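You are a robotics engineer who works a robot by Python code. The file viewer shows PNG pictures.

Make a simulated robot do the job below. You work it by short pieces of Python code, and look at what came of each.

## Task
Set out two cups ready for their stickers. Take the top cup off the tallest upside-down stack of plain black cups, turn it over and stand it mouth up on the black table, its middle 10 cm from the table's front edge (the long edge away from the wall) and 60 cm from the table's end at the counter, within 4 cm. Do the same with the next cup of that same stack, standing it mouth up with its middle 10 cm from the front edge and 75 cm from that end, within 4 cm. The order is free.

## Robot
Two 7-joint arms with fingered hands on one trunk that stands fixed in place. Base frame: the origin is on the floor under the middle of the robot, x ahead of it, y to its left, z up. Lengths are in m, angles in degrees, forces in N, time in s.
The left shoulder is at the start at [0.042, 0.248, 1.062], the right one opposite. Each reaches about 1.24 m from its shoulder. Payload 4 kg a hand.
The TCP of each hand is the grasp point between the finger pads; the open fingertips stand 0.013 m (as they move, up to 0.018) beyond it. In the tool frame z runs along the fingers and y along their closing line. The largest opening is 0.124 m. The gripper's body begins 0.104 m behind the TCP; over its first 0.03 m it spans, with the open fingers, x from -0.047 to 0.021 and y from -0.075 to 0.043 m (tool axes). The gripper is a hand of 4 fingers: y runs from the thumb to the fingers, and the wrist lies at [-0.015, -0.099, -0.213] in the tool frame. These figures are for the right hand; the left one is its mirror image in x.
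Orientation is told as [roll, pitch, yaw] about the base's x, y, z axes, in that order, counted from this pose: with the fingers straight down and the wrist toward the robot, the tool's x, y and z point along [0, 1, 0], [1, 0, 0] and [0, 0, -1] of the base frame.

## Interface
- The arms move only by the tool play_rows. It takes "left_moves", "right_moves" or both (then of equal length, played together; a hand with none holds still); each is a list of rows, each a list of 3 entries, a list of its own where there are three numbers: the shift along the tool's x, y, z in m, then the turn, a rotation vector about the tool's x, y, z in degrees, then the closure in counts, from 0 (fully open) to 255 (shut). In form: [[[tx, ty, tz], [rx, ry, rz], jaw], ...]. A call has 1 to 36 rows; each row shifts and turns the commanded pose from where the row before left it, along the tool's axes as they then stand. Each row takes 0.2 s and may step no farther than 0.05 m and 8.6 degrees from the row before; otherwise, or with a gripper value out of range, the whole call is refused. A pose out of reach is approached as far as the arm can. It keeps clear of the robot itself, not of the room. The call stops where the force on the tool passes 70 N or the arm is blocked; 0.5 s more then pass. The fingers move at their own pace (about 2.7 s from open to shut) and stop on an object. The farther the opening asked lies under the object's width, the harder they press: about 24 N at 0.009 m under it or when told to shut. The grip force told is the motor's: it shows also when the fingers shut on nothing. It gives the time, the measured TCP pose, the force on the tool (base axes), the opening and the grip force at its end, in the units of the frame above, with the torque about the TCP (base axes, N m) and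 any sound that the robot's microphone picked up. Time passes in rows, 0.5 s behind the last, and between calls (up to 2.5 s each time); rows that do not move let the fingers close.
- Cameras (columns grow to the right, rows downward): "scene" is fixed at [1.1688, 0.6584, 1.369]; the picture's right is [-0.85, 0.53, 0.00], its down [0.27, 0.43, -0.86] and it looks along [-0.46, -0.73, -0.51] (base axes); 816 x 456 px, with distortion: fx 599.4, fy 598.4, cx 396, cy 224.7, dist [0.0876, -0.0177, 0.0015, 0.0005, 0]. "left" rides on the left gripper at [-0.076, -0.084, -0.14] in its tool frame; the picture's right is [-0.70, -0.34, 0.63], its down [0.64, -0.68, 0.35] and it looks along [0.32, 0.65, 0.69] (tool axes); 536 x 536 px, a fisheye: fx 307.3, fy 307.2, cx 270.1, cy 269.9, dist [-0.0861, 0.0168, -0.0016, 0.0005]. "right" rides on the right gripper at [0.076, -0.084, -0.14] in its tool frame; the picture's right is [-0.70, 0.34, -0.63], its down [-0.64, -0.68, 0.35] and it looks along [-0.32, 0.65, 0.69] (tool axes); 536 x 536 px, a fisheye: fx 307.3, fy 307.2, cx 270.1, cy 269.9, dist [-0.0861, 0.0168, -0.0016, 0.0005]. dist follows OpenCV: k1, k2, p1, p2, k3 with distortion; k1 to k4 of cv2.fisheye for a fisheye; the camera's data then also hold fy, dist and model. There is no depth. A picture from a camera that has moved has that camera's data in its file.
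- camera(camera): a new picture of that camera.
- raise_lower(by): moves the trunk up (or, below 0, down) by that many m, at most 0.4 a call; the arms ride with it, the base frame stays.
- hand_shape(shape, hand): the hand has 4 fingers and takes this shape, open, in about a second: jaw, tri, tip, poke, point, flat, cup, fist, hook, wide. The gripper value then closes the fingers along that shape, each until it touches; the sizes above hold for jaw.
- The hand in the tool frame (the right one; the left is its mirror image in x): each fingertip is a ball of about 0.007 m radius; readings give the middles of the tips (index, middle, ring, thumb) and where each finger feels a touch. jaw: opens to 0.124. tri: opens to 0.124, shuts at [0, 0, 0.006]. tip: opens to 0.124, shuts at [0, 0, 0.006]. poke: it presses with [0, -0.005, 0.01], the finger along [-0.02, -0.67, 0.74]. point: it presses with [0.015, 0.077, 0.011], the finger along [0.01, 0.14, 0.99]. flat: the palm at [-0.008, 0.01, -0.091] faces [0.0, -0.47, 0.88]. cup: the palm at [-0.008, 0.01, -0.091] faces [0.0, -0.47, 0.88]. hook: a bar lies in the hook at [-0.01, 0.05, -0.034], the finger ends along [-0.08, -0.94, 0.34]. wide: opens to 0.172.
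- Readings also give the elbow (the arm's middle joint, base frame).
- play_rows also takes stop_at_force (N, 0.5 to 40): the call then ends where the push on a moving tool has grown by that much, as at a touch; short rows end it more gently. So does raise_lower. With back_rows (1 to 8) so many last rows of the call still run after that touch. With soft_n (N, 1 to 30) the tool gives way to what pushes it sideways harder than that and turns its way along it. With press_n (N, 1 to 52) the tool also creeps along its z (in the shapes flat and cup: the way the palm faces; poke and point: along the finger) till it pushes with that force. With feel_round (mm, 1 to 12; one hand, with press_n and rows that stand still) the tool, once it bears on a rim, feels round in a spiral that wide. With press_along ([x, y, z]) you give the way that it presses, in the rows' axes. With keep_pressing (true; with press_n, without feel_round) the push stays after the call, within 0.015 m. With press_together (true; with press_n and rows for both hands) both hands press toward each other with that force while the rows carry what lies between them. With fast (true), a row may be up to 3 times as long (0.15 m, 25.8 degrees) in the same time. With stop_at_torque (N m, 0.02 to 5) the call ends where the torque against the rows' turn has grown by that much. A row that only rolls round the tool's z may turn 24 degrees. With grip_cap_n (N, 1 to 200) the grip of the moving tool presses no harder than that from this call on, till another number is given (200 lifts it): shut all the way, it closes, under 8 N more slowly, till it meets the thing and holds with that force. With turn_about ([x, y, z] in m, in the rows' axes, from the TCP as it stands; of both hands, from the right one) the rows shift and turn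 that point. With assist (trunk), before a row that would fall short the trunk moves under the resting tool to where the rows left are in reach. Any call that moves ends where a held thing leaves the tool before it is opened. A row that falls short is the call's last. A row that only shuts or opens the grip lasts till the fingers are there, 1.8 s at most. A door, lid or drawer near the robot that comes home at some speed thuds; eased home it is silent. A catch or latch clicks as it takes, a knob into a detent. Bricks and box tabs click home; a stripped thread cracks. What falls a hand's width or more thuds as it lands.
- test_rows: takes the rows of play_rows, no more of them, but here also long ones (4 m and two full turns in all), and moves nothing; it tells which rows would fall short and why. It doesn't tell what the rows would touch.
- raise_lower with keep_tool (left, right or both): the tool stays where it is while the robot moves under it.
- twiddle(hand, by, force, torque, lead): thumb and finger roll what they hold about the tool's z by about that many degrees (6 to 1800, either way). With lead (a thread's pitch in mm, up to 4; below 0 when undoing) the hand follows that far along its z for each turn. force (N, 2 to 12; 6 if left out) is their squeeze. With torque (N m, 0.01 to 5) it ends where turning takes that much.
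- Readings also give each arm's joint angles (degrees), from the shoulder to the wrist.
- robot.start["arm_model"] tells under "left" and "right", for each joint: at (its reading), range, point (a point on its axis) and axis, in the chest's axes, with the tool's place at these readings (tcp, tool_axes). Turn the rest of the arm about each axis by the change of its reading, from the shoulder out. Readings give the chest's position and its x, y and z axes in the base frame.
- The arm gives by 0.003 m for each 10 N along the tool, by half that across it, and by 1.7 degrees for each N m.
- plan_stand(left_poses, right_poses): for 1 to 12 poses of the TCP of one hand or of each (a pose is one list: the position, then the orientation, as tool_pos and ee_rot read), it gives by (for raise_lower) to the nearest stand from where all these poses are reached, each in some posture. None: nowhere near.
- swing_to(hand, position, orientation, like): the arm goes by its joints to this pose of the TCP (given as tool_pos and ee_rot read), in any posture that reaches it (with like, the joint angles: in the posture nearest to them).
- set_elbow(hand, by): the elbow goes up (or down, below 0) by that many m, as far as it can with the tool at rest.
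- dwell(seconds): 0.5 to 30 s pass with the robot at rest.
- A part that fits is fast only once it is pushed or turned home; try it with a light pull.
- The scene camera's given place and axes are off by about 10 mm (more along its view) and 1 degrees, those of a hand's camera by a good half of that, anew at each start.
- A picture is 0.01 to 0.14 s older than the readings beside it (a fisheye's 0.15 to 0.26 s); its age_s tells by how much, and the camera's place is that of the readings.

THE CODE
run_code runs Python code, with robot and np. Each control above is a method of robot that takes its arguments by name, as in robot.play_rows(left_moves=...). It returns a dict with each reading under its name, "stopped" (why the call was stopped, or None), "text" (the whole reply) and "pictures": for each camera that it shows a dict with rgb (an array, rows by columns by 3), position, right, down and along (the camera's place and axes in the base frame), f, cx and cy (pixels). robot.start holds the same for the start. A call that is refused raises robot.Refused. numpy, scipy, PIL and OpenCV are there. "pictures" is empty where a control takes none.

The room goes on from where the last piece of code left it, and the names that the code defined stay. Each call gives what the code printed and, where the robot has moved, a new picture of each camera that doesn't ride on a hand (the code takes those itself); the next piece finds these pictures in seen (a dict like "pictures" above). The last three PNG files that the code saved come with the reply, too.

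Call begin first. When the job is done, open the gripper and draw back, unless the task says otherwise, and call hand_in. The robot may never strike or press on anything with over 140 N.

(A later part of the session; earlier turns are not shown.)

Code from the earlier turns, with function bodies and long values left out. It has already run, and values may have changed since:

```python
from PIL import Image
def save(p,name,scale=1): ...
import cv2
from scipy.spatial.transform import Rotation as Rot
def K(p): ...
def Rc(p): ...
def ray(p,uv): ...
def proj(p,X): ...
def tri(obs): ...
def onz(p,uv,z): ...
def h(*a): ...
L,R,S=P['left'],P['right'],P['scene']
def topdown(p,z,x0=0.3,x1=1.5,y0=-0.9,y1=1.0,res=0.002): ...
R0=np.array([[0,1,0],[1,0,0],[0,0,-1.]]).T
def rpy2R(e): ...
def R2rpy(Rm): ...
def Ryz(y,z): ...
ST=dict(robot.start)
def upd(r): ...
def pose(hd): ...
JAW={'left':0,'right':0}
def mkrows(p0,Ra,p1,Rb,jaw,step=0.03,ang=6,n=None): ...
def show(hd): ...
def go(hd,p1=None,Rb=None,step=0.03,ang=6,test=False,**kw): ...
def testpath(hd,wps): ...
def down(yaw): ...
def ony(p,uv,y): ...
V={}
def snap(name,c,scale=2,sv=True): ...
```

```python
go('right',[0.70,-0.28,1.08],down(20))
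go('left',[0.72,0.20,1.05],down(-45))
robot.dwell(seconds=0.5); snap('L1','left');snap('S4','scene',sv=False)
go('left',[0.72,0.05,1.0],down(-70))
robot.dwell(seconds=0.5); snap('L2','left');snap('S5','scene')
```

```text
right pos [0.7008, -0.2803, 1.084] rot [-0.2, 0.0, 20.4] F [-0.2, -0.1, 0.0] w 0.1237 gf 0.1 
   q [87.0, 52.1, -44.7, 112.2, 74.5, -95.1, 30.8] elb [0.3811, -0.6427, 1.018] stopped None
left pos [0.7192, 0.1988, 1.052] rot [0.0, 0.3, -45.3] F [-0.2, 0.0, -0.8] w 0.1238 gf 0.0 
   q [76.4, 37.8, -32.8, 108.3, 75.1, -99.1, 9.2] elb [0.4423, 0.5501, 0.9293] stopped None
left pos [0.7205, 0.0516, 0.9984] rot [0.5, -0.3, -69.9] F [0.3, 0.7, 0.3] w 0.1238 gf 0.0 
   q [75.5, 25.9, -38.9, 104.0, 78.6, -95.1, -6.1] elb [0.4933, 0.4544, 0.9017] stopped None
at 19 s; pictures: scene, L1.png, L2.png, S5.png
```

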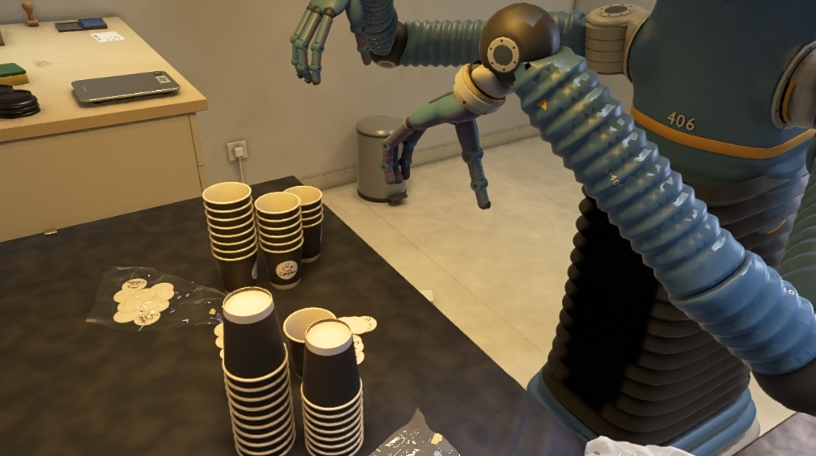

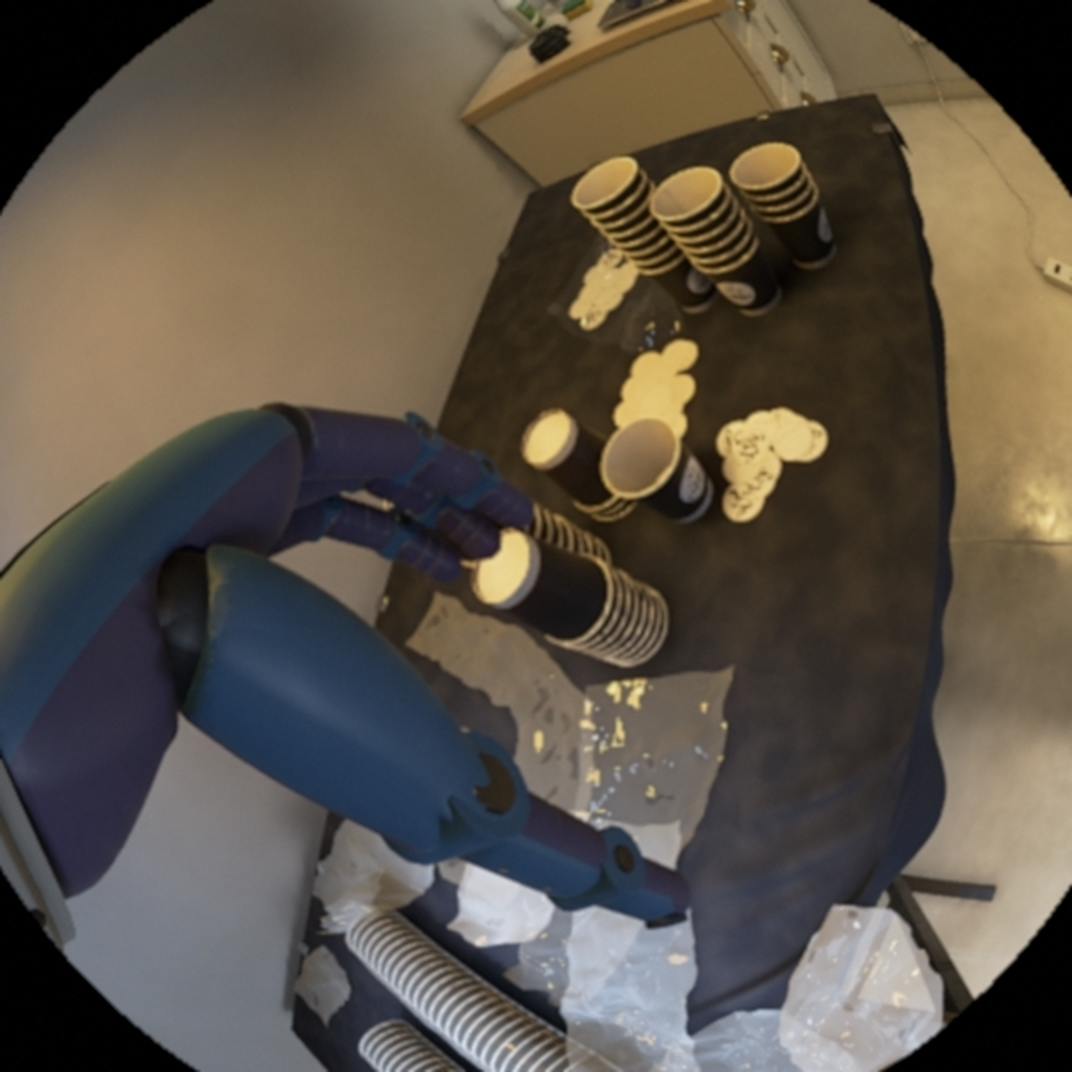

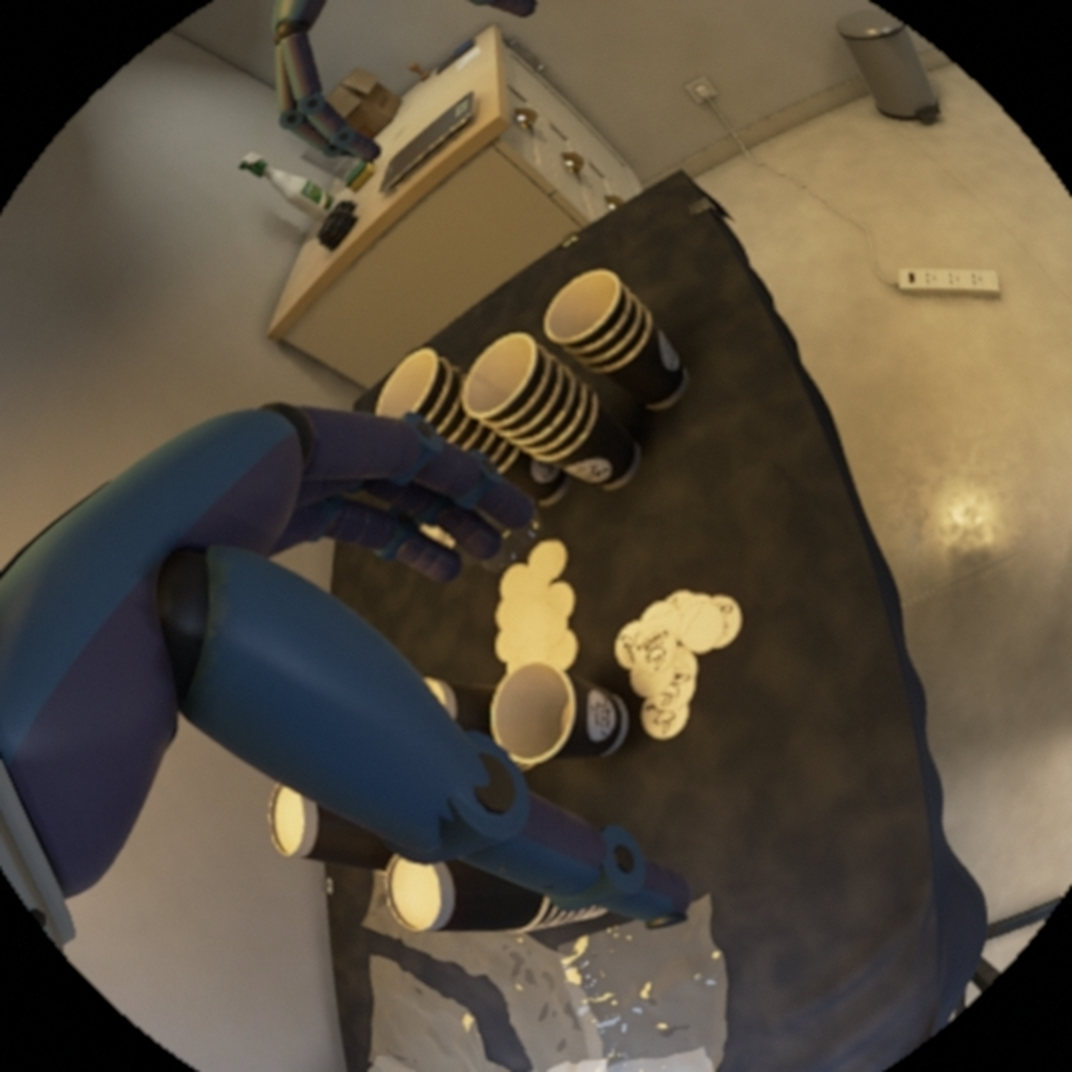

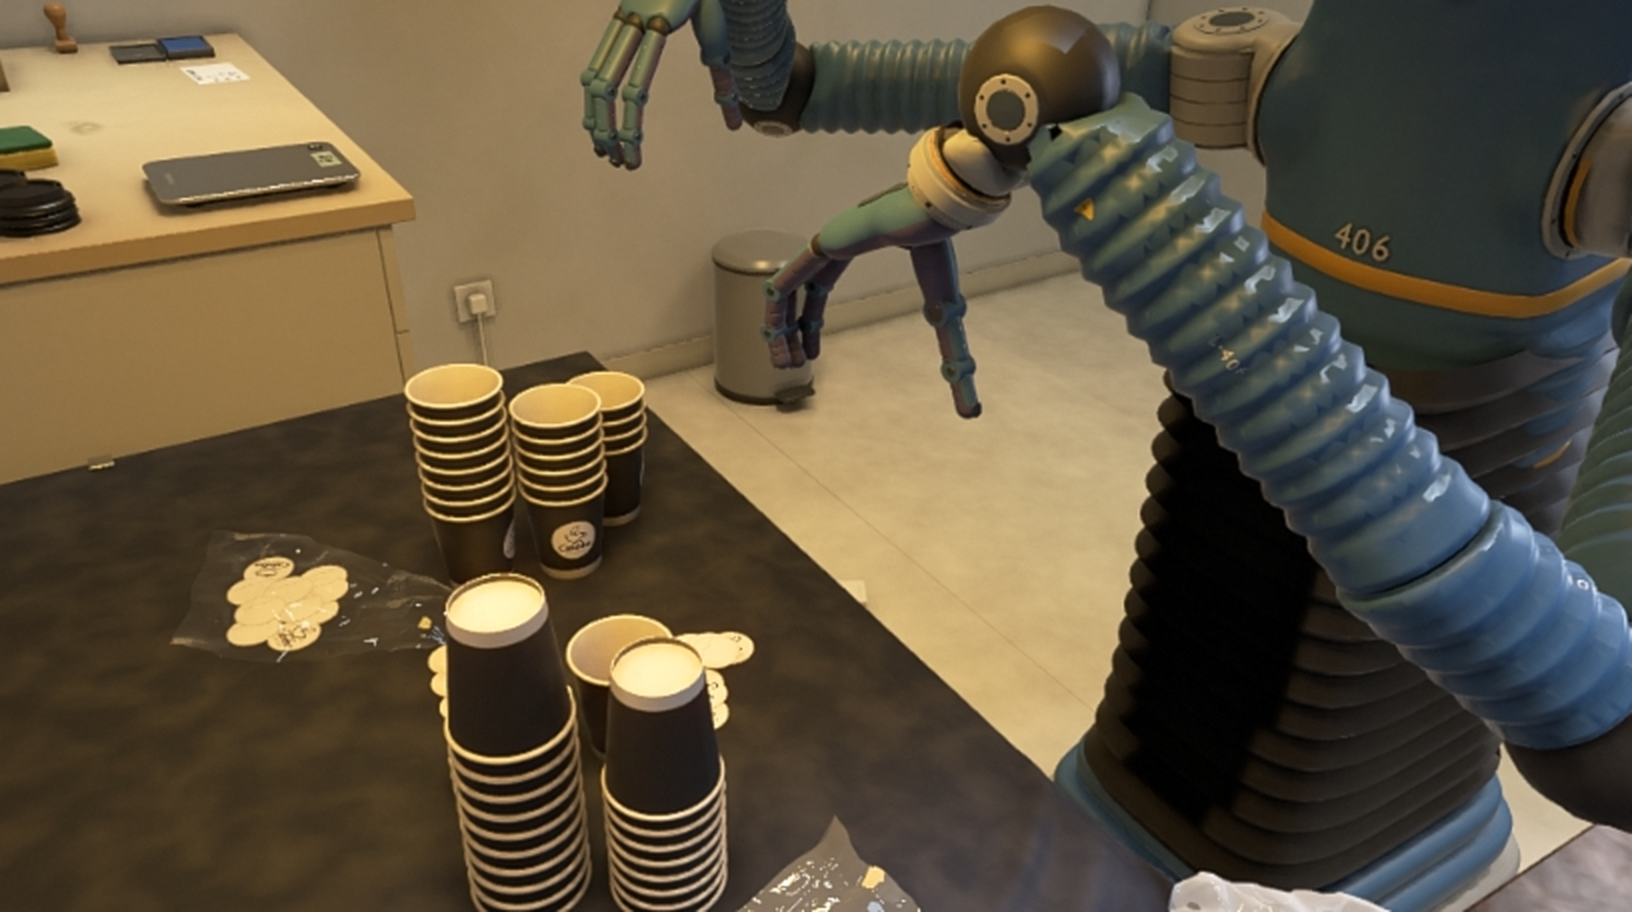

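```python
from scipy.optimize import least_squares
OB={
'A':{'L0':(874,191),'R0':(351,105),'S0':(496,600),'R1':(204,58),'R2':(526,310),'R3':(474,576),'L2':(287,820)},
'B':{'L0':(930,315),'R0':(248,134),'S0':(657,666),'R1':(115,95),'R2':(403,314),'R3':(306,532),'L2':(413,892),'L1':(501,566)},
'C':{'L0':(980,242),'R0':(349,240),'R1':(203,177),'R2':(494,468),'R3':(397,755),'L1':(548,437)},
'cup':{'R0':(275,286),'R1':(129,220),'R2':(405,506),'R3':(265,762),'L1':(639,458),'L2':(533,713)},
'st1':{'R0':(554,394),'S0':(453,386),'R1':(351,284),'L1':(605,183)},
'st2':{'R0':(481,450),'S0':(555,405),'R1':(261,337),'L1':(687,194),'L2':(500,375)},
'st3':{'R0':(480,577),'S0':(606,390),'R1':(247,460),'L1':(765,166),'L2':(583,307)},
'corner':{'S0':(590,352),'R1':(455,853),'L1':(876,94),'L2':(682,170)},
'clipE':{'R1':(516,694),'R2':(665,990),'L1':(763,117),'L2':(570,241)},
'clipF':{'R1':(358,795),'L1':(881,128),'L2':(702,206)},
'clipB':{'L0':(710,270),'R0':(376,156),'R1':(282,116),'L1':(384,603),'L2':(329,885)},
'stk1':{'R0':(383,424),'R2':(487,668),'R3':(344,938),'L1':(680,355),'L2':(548,559)},
'stk2':{'R0':(205,367),'R1':(75,301),'R2':(312,565),'R3':(172,765),'L1':(742,502),'L2':(665,717)},
'plc':{'R0':(108,289),'R2':(217,436),'R3':(116,582),'L0':(1019,546),'L1':(734,667),'L2':(709,894),'S0':(836,815)},
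'sock':{'S0':(474,300),'R0':(741,1041),'R1':(694,1049),'L2':(701,90)},
'ccorner':{'S0':(413,200),'L2':(505,118),'R2':(812,1066)},
'bcorner':{'R1':(630,434),'L1':(527,196)},
}
def corr(p,x):
    q=dict(p); Rm=Rc(p); 
    q['position']=p['position']+Rm@x[:3]
    Rn=Rm@Rot.from_rotvec(x[3:]).as_matrix()
    q['right'],q['down'],q['along']=Rn.T
    return q
names=list(OB)
X0=np.array([tri([(V[v],h(*uv)) for v,uv in OB[n].items()])[0] for n in names])
ci={'left':0,'right':1,'scene':2}
def res(x):
    c=x[:18].reshape(3,6);X=x[18:].reshape(-1,3);out=[]
    VC={v:corr(V[v],c[ci[V[v]['cam']]]) for v in V}
    for i,n in enumerate(names):
        for v,uv in OB[n].items(): out+=list((proj(VC[v],X[i])-h(*uv))/0.7)
    for j,s in enumerate((0.6,0.6,1)):
        out+=list(c[j,:3]/(0.008*s))+list(c[j,3:]/np.radians(0.8*s))
    return np.array(out)
sol=least_squares(res,np.r_[np.zeros(18),X0.ravel()],loss='soft_l1')
CAL=sol.x[:18].reshape(3,6);PT=dict(zip(names,sol.x[18:].reshape(-1,3)))
print(CAL[:,:3],np.degrees(CAL[:,3:]))
def C(p): return corr(p,CAL[ci[p['cam']]])
for n in names: print(n,PT[n],{v:np.round(proj(C(V[v]),PT[n])-h(*uv),1).tolist() for v,uv in OB[n].items()})
```

```text
[[ 0.0007 -0.0017  0.0037]
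 [ 0.0039 -0.0059  0.0124]
 [-0.0017 -0.0036 -0.0027]] [[-0.4332 -0.2385 -0.096 ]
 [-0.2249  0.06    0.1473]
 [ 0.5761 -0.1436 -0.5458]]
A [1.0165 0.0765 0.9349] {'L0': [0.0, -0.4], 'R0': [-0.1, 0.7], 'S0': [0.0, 0.4], 'R1': [0.3, -0.8], 'R2': [1.2, -0.5], 'R3': [-1.0, -0.5], 'L2': [0.4, -1.1]}
B [0.937  0.1246 0.8852] {'L0': [-0.1, 0.8], 'R0': [-0.3, 0.9], 'S0': [-0.0, -0.5], 'R1': [0.1, -1.0], 'R2': [0.9, -0.2], 'R3': [0.5, -0.1], 'L2': [0.3, -0.2], 'L1': [0.3, 0.3]}
C [ 0.9974 -0.0215  0.8188] {'L0': [-0.1, -0.1], 'R0': [-0.1, 0.7], 'R1': [-0.1, -0.2], 'R2': [1.0, 0.0], 'R3': [-0.6, 0.0], 'L1': [-0.4, 0.3]}
cup [ 0.906  -0.0085  0.7909] {'R0': [-0.4, 0.2], 'R1': [0.1, 0.1], 'R2': [0.3, 0.0], 'R3': [0.0, -0.2], 'L1': [0.7, -0.3], 'L2': [-0.4, 0.3]}
st1 [ 0.9323 -0.2761  0.9014] {'R0': [0.5, 0.5], 'S0': [0.6, 0.2], 'R1': [0.3, -0.7], 'L1': [0.0, 0.7]}
st2 [ 0.8509 -0.2576  0.87  ] {'R0': [-0.2, 0.5], 'S0': [0.5, -0.1], 'R1': [0.5, -0.2], 'L1': [-0.1, 0.1], 'L2': [-0.2, 0.2]}
st3 [ 0.7797 -0.3188  0.8392] {'R0': [-0.7, -0.4], 'S0': [-0.8, -0.1], 'R1': [0.1, 0.1], 'L1': [0.6, 0.1], 'L2': [-0.1, -0.7]}
corner [ 0.6503 -0.6881  0.6986] {'S0': [-1.0, -0.4], 'R1': [-2.8, 1.4], 'L1': [-0.5, 0.2], 'L2': [-0.2, 0.1]}
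clipE [ 0.8527 -0.681   0.7006] {'R1': [0.2, -0.0], 'R2': [-0.4, -0.8], 'L1': [0.1, -0.1], 'L2': [0.0, -0.4]}
clipF [ 0.6563 -0.5711  0.703 ] {'R1': [-0.1, 0.1], 'L1': [0.6, 0.1], 'L2': [-1.2, 0.1]}
clipB [1.3573 0.1494 0.7042] {'L0': [0.0, -1.3], 'R0': [0.1, 0.5], 'R1': [-0.6, 0.5], 'L1': [-0.1, 0.2], 'L2': [-0.3, 0.5]}
stk1 [ 0.9457 -0.1857  0.7036] {'R0': [-0.6, 0.4], 'R2': [0.7, -0.2], 'R3': [-0.2, 0.7], 'L1': [0.0, -0.0], 'L2': [-0.4, 0.8]}
stk2 [ 0.843  -0.0023  0.7024] {'R0': [-0.2, 0.5], 'R1': [-0.5, -0.2], 'R2': [0.4, -0.1], 'R3': [0.1, 0.1], 'L1': [0.2, 0.4], 'L2': [-0.3, -0.2]}
plc [0.8166 0.1503 0.7131] {'R0': [-0.9, 0.7], 'R2': [0.1, -0.1], 'R3': [-0.2, -0.2], 'L0': [0.2, -1.2], 'L1': [-0.3, -0.5], 'L2': [0.1, 0.4], 'S0': [0.0, 0.2]}
sock [ 0.452  -1.8632  0.2951] {'S0': [0.7, 0.7], 'R0': [0.3, -0.2], 'R1': [0.6, 0.1], 'L2': [-0.2, 0.1]}
ccorner [ 0.8076 -0.8229  0.8885] {'S0': [-0.3, -0.4], 'L2': [0.2, -2.3], 'R2': [-3.8, -1.8]}
bcorner [ 1.3773 -0.6909  0.694 ] {'R1': [0.5, -0.5], 'L1': [1.2, 0.3]}
at 19 s; pictures: none, as the robot has not moved
```

```python
ims=[topdown(C(V[v]),0.70,0.55,1.1,-0.8,0.3,0.0015) for v in ('R1','R2','L1','L2')]
Image.fromarray(np.vstack([np.hstack(ims[:2]),np.hstack(ims[2:])])).save('td.png')
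def circ(c,r,ax=(0,0,1),n=60):
    ax=np.array(ax,float);ax/=np.linalg.norm(ax);u=np.cross(ax,[0.3,0.5,0.1]);u/=np.linalg.norm(u);v=np.cross(ax,u)
    t=np.linspace(0,2*np.pi,n); return np.array(c)+r*(np.outer(np.cos(t),u)+np.outer(np.sin(t),v))
def crop(p,cen,half,sc,curves=(),gamma=0.75):
    u,v=np.round(cen).astype(int);x0,y0=u-half,v-half
    im=Image.fromarray(p['rgb'].astype(np.uint8)).crop((x0,y0,u+half,v+half)).resize((2*half*sc,)*2,Image.BICUBIC)
    im=(255*(np.array(im)/255.)**gamma).astype(np.uint8)
    for cv in curves:
        uv=(np.atleast_2d(proj(p,cv))-[x0,y0]+0.5)*sc-0.5
        for a in uv: cv2.circle(im,(int(round(a[0])),int(round(a[1]))),1,(0,255,0),-1)
    return im
A=PT['A'];cu=PT['cup']
cur=[circ(A,0.0275),circ(A-[0,0,0.092],0.039),circ([A[0],A[1],0.70],0.039),circ(cu,0.039),circ([cu[0],cu[1],0.70],0.0275)]
ims=[crop(C(V[v]),proj(C(V[v]),[0.98,0.05,0.83]),hf,sc,cur) for v,hf,sc in (('R2',90,4),('R3',120,3),('S0',120,3),('R0',90,4))]
Image.fromarray(np.vstack([np.hstack(ims[:2]),np.hstack(ims[2:])])).save('ov.png')
```

```text
at 19 s; pictures: td.png, ov.png
```

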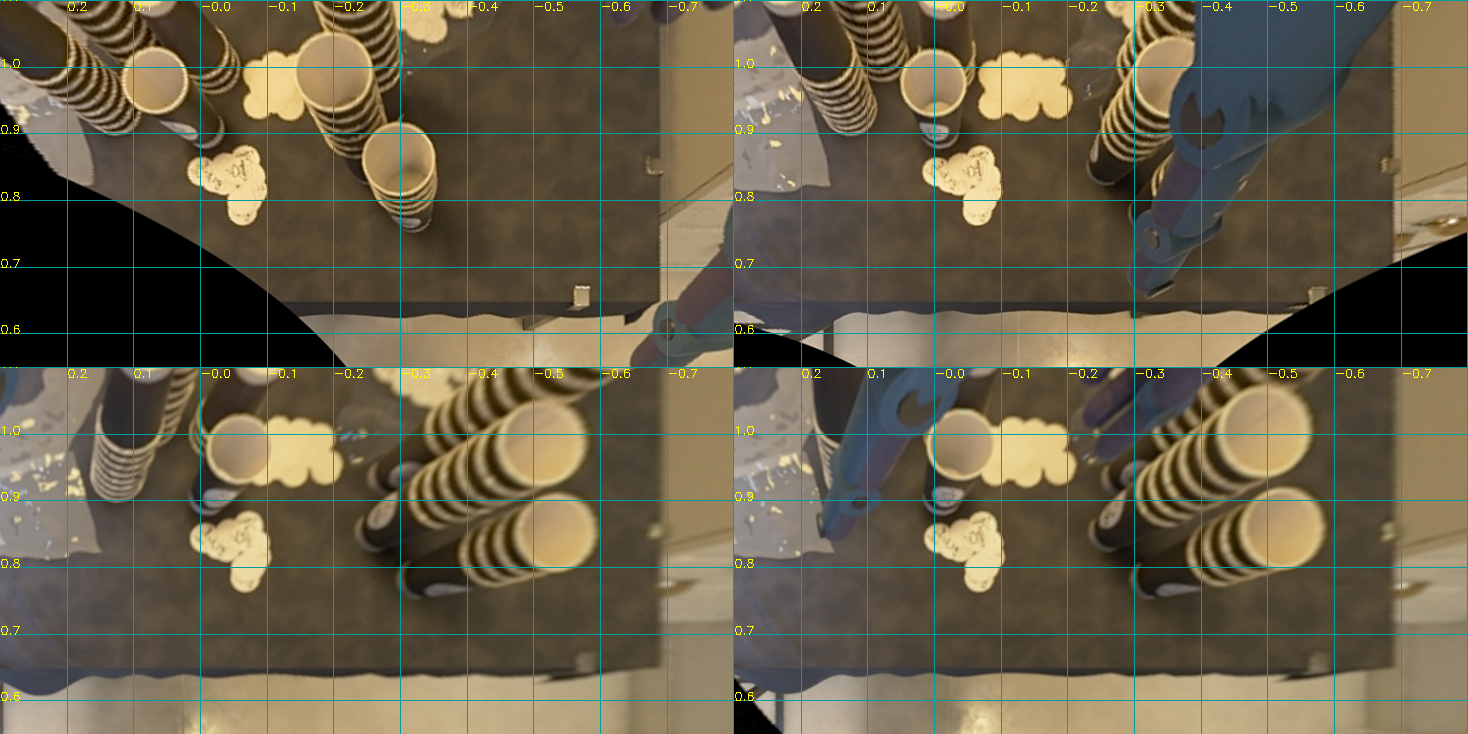

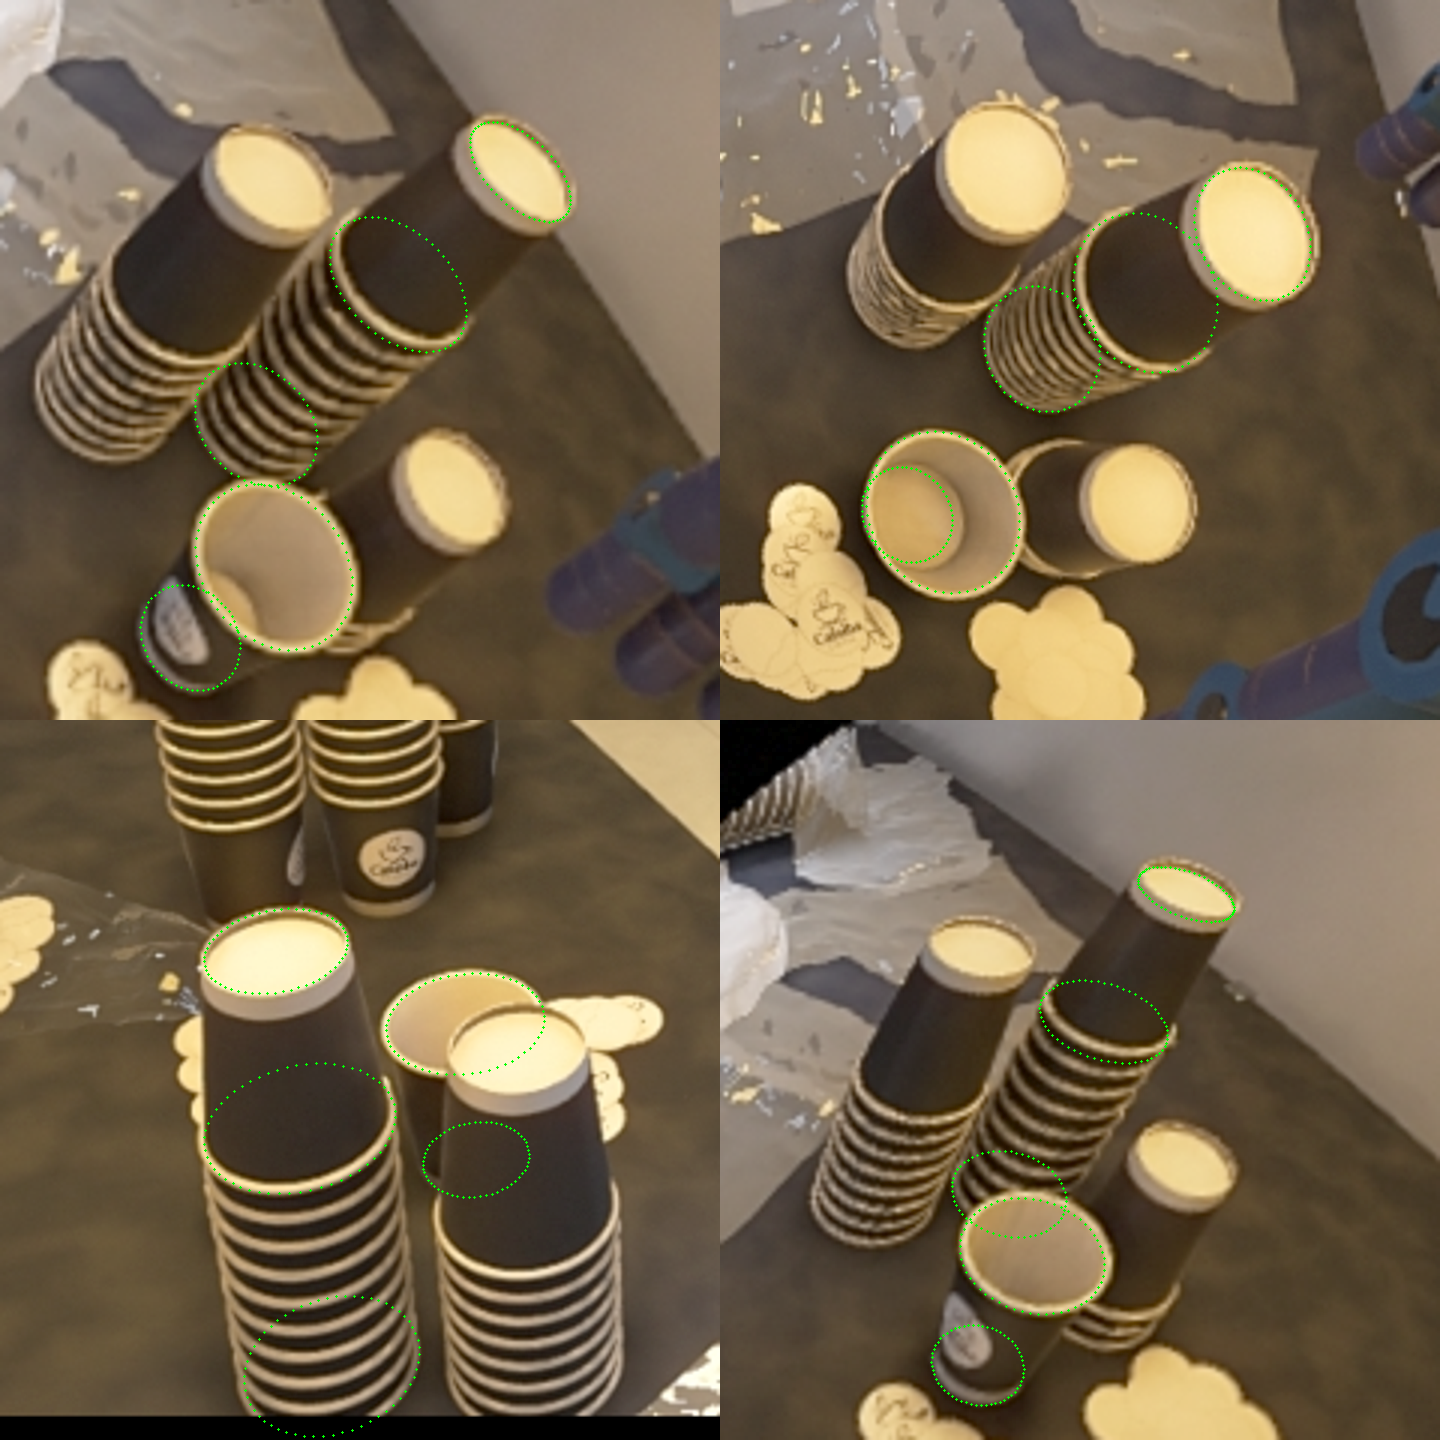

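```python
def az(a,el=0): 
    a,el=np.radians([a,el]); return np.array([np.cos(a)*np.cos(el),np.sin(a)*np.cos(el),np.sin(el)])
def Lside(psi,tilt=35): return Ryz(az(psi+90),az(psi,-tilt))
def Rup(a): return Ryz(az(a),[0,0,1])
go('left',[0.70,0.30,1.05],down(-60))
for psi in (-40,-60,-75):
    print('LEFT psi',psi)
    testpath('left',[([0.70,0.15,1.08],Lside(psi)),([0.70,0.0,1.08],Lside(psi)),([0.738,-0.094,0.9],Lside(psi)),([0.738,-0.094,0.76],Lside(psi)),([0.748,0.062,0.76],Lside(psi))])
for a in (30,60,90):
    print('RIGHT a',a)
    Rm=Ryz(az(a),az(a+90))
    testpath('right',[([0.70,-0.1,1.08],down(a)),([0.70,-0.05,1.08],Rm),([0.70,0.0,1.08],Rup(a))])
    Rm=Ryz(az(a),az(a-90))
    testpath('right',[([0.70,-0.1,1.08],down(a)),([0.70,-0.05,1.08],Rm),([0.70,0.0,1.08],Rup(a))])
print(proj(C(V['S0']),[[0.7,0,1.08],[0.7,0,1.15],[0.6,0,1.08]]))
```

```text
left pos [0.7018, 0.3019, 1.0513] rot [-0.5, -0.2, -60.2] F [-0.1, -0.3, -0.4] w 0.1238 gf 0.1 
   q [72.6, 45.2, -26.0, 104.9, 89.1, -100.3, -10.8] elb [0.3946, 0.6063, 0.9263] stopped None
LEFT psi -40
every row is in reach
left fingertips at the last pose, as now bent (base frame): [[0.797, 0.109, 0.762], [0.789, 0.116, 0.748], [0.779, 0.125, 0.737], [0.703, 0.008, 0.758]]
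LEFT psi -60
every row is in reach
left fingertips at the last pose, as now bent (base frame): [[0.81, 0.089, 0.762], [0.805, 0.098, 0.748], [0.799, 0.11, 0.737], [0.687, 0.027, 0.758]]
LEFT psi -75
every row is in reach
left fingertips at the last pose, as now bent (base frame): [[0.815, 0.072, 0.762], [0.812, 0.081, 0.748], [0.81, 0.095, 0.737], [0.68, 0.043, 0.758]]
RIGHT a 30
every row is in reach
right fingertips at the last pose, as now bent (base frame): [[0.765, 0.027, 1.083], [0.757, 0.042, 1.083], [0.749, 0.057, 1.078], [0.641, -0.035, 1.079]]
right hand would fall short: row 3 (row 3: joint 3, 6 at its end (1 is at the shoulder); short by 0.028 m and 52.0 degrees; another posture of the arm reaches the last pose; with assist the robot looks for a place from which the rows are in reach)
right fingertips at the last pose, as now bent (base frame): [[0.765, 0.027, 1.083], [0.757, 0.042, 1.083], [0.749, 0.057, 1.078], [0.641, -0.035, 1.079]]
RIGHT a 60
every row is in reach
right fingertips at the last pose, as now bent (base frame): [[0.743, 0.056, 1.083], [0.728, 0.064, 1.083], [0.714, 0.073, 1.078], [0.667, -0.06, 1.079]]
every row is in reach
right fingertips at the last pose, as now bent (base frame): [[0.743, 0.056, 1.083], [0.728, 0.064, 1.083], [0.714, 0.073, 1.078], [0.667, -0.06, 1.079]]
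RIGHT a 90
every row is in reach
right fingertips at the last pose, as now bent (base frame): [[0.709, 0.069, 1.083], [0.692, 0.069, 1.083], [0.675, 0.07, 1.078], [0.701, -0.069, 1.079]]
every row is in reach
right fingertips at the last pose, as now bent (base frame): [[0.709, 0.069, 1.083], [0.692, 0.069, 1.083], [0.675, 0.07, 1.078], [0.701, -0.069, 1.079]]
[[434.5664 118.2227]
 [436.7227  68.3574]
 [490.2772 106.0899]]
at 22 s; pictures: scene
```

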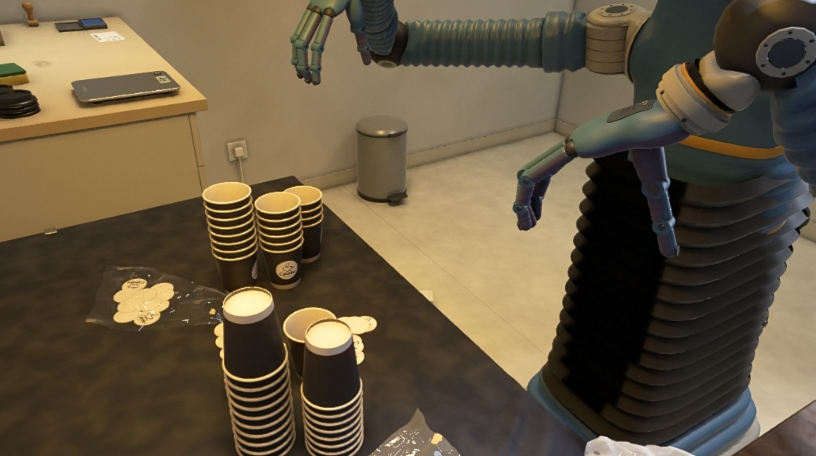

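```python
r=upd(robot.hand_shape(shape='tri',hand='right'));r=upd(robot.hand_shape(shape='tri',hand='left'))
print(r['text'])
def Rturn(a,phi): # phi 0 = down, 180 = up
    return Rot.from_rotvec(az(a)*np.radians(phi)).as_matrix()@down(a)
print(Rturn(60,90)[:,2],az(150))
go('right',[0.70,-0.12,1.08],down(60))
for a,phi,p in ((60,45,[0.70,-0.09,1.08]),(65,90,[0.70,-0.06,1.08]),(75,135,[0.70,-0.05,1.09]),(90,180,[0.70,-0.05,1.10])):
    go('right',p,Rturn(a,phi))
    if ST['stopped'] or ST['right_elbow'][2]<0.80: break
```

```text
time: 23.7
left_tool_pos: [0.7012, 0.3027, 1.0525]
left_ee_rot: [-0.5, -0.2, -60.2]
left_ft_force: [1.1, -0.5, -0.2]
left_ft_torque: [0.01, -0.01, 0.0]
left_gripper_width: 0.1239
left_gripper_force: 0.0
left_shape: tri
left_fingertips: [[-0.0088, 0.0693, 0.0051], [0.0082, 0.0694, 0.0047], [0.024, -0.0112, -0.064], [-0.0001, -0.0692, 0.0014]]
left_joint angles: [72.6, 45.2, -26.0, 104.8, 89.1, -100.4, -10.8]
left_elbow: [0.3946, 0.6063, 0.9263]
right_tool_pos: [0.7012, -0.2808, 1.0849]
right_ee_rot: [-0.2, 0.0, 20.4]
right_ft_force: [-0.8, -0.5, 0.4]
right_ft_torque: [-0.03, 0.02, -0.01]
right_gripper_width: 0.124
right_gripper_force: 0.2
right_shape: tri
right_fingertips: [[0.0097, 0.0691, 0.0048], [-0.0091, 0.0684, 0.0047], [-0.0228, -0.0102, -0.0666], [0.0012, -0.0694, 0.0004]]
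right_joint angles: [86.7, 52.1, -44.7, 112.2, 74.4, -94.9, 30.7]
right_elbow: [0.3787, -0.6433, 1.0212]
trunk travel left (down, up): [-0.225, 0.253]
chest position: [0.008, 0.0003, 1.0672]
chest axes: [[0.9876, 0.0, -0.1572], [0.0, 1.0, 0.0], [0.1572, 0.0, 0.9876]]
[-0.866  0.5   -0.   ] [-0.866  0.5    0.   ]
right pos [0.7029, -0.1222, 1.0783] rot [0.1, -0.3, 59.8] F [-0.5, -1.0, -0.2] w 0.124 gf 0.2 
   q [87.5, 37.7, -45.9, 106.1, 87.6, -90.7, 4.1] elb [0.4678, -0.5443, 1.0014] stopped None
right pos [0.6981, -0.0888, 1.0791] rot [45.1, 0.2, 60.1] F [0.0, 0.0, 0.5] w 0.124 gf 0.0 
   q [79.7, 31.3, -39.6, 90.2, 114.2, -91.0, 16.5] elb [0.4816, -0.4981, 0.9408] stopped None
right pos [0.7002, -0.0592, 1.0816] rot [90.1, 0.0, 65.0] F [0.3, -0.8, 0.6] w 0.124 gf 0.0 
   q [68.3, 24.0, -34.5, 81.8, 138.3, -86.5, 31.1] elb [0.476, -0.4401, 0.8446] stopped None
right pos [0.6993, -0.0493, 1.0891] rot [135.0, 0.3, 75.2] F [-0.3, -0.1, -0.6] w 0.124 gf 0.0 
   q [51.4, 12.9, -22.6, 87.3, 150.1, -75.2, 59.5] elb [0.4122, -0.3485, 0.7084] stopped None
at 33 s; pictures: scene
```

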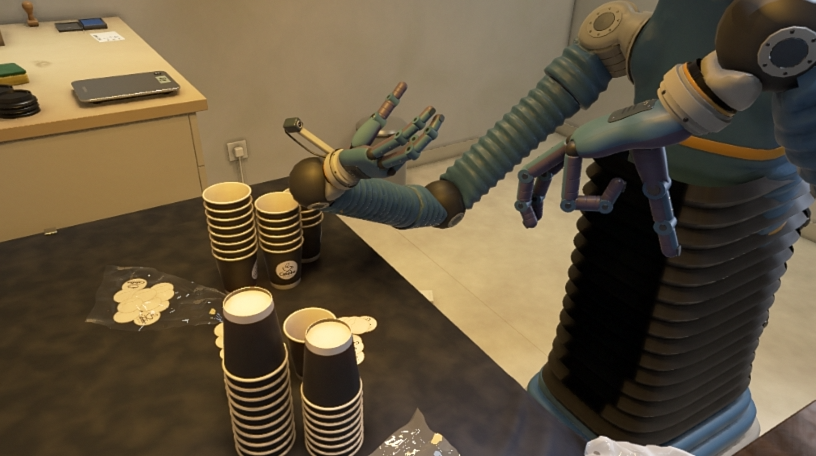

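```python
go('right',[0.63,-0.03,1.15],Rturn(75,135))
testpath('right',[([0.65,-0.03,1.13],Rturn(75,180))])
go('right',[0.65,-0.03,1.13],Rturn(75,180))
snap('t','scene')
```

```text
right pos [0.6322, -0.0313, 1.1474] rot [134.8, 0.0, 74.8] F [0.1, 0.0, 0.4] w 0.124 gf 0.1 
   q [50.0, 13.4, -22.6, 99.4, 148.2, -65.5, 64.4] elb [0.4035, -0.3538, 0.6994] stopped None
every row is in reach
right fingertips at the last pose, as now bent (base frame): [[0.675, 0.035, 1.137], [0.658, 0.039, 1.138], [0.624, -0.033, 1.066], [0.631, -0.096, 1.133]]
right pos [0.6474, -0.0297, 1.132] rot [-179.9, -0.1, 74.8] F [0.3, -0.3, 0.9] w 0.124 gf 0.0 
   q [34.9, 10.6, -23.4, 116.2, 151.3, -26.6, 84.7] elb [0.2933, -0.33, 0.6153] stopped None
at 36 s; pictures: scene, t.png
```

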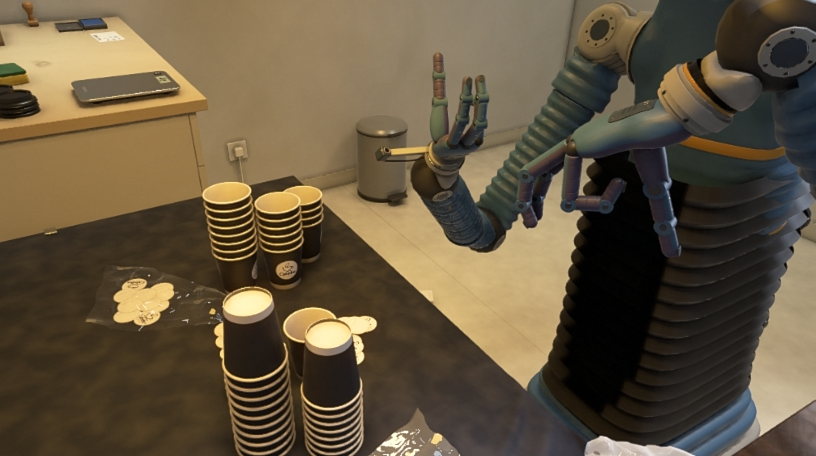

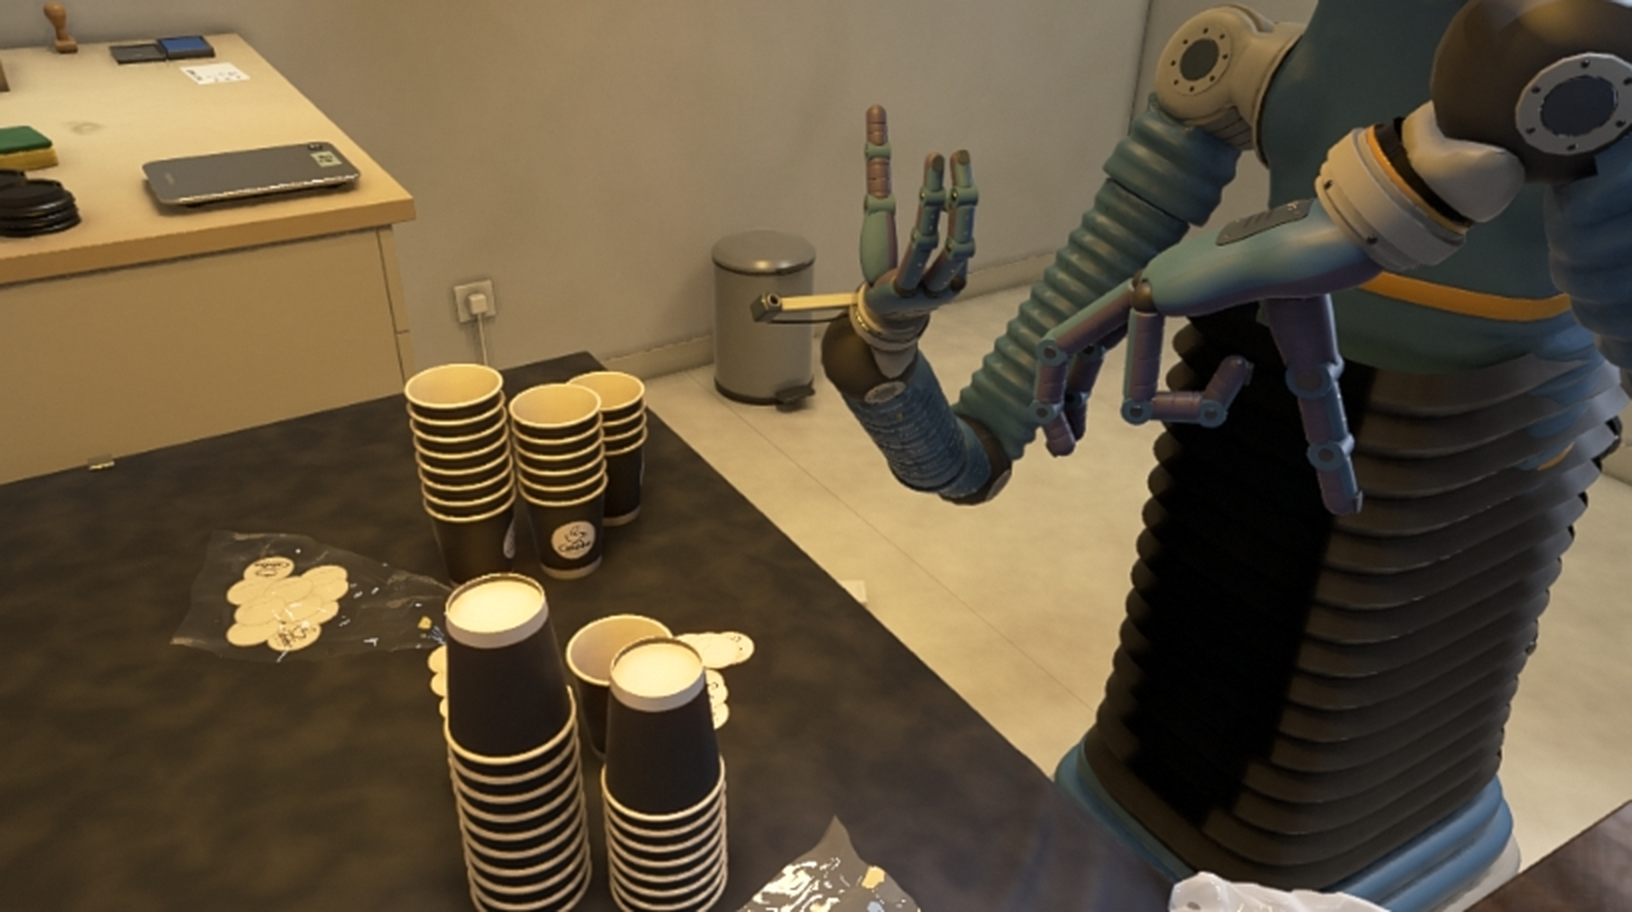

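```python
for z in (0.6,0.65,0.7,0.75):
    print(z,onz(C(V['S0']),h(1620,806),z),onz(C(V['S0']),h(1460,900),z),onz(C(V['L0']),h(933,1000),z),onz(C(V['L0']),h(472,1052),z))
go('left',[0.62,0.12,1.20],Lside(-70))
robot.dwell(seconds=0.5)
def tips(p,hd):
    s=p['st'];return np.array(s[hd+'_tool_pos'])+np.array(s[hd+'_fingertips'])@rpy2R(s[hd+'_ee_rot']).T
def over(name,curves=(),sc=2,gamma=0.8):
    p=C(V[name]);im=np.array(Image.fromarray(p['rgb'].astype(np.uint8)).resize((p['rgb'].shape[1]*sc,p['rgb'].shape[0]*sc),Image.LANCZOS))
    im=(255*(im/255.)**gamma).astype(np.uint8)
    for hd in('left','right'):
        for t in tips(p,hd):
            if (t-p['position'])@p['along']<=0: continue
            a=(proj(p,t)+0.5)*sc-0.5; rr=0.007/np.linalg.norm(t-p['position'])*p['f']*sc
            cv2.circle(im,(int(round(a[0])),int(round(a[1]))),int(rr),(255,60,60),1)
    for cv in curves:
        for a in (np.atleast_2d(proj(p,cv))+0.5)*sc-0.5: cv2.circle(im,(int(round(a[0])),int(round(a[1]))),1,(0,255,0),-1)
    Image.fromarray(im).save(name+'.png')
for n,c in(('L3','left'),('R4','right'),('S6','scene')):
    snap(n,c,sv=False);over(n)
```

```text
0.6 [0.1848 0.3808 0.6   ] [0.3879 0.3739 0.6   ] [0.4821 0.4344 0.6   ] [0.6191 1.0727 0.6   ]
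0.65 [0.2485 0.3987 0.65  ] [0.4385 0.3923 0.65  ] [0.5003 0.4243 0.65  ] [0.6264 1.0118 0.65  ]
0.7 [0.3122 0.4166 0.7   ] [0.4891 0.4106 0.7   ] [0.5185 0.4141 0.7   ] [0.6338 0.9508 0.7   ]
0.75 [0.3759 0.4345 0.75  ] [0.5397 0.429  0.75  ] [0.5367 0.4039 0.75  ] [0.6411 0.8899 0.75  ]
left pos [0.6202, 0.115, 1.1978] rot [-54.8, -0.1, 20.0] F [-0.3, 0.2, -0.6] w 0.1238 gf 0.0 
   q [76.3, 35.9, -23.0, 130.6, 57.9, -98.7, 102.6] elb [0.4539, 0.5385, 0.928] stopped None
at 41 s; pictures: scene, L3.png, R4.png, S6.png
```

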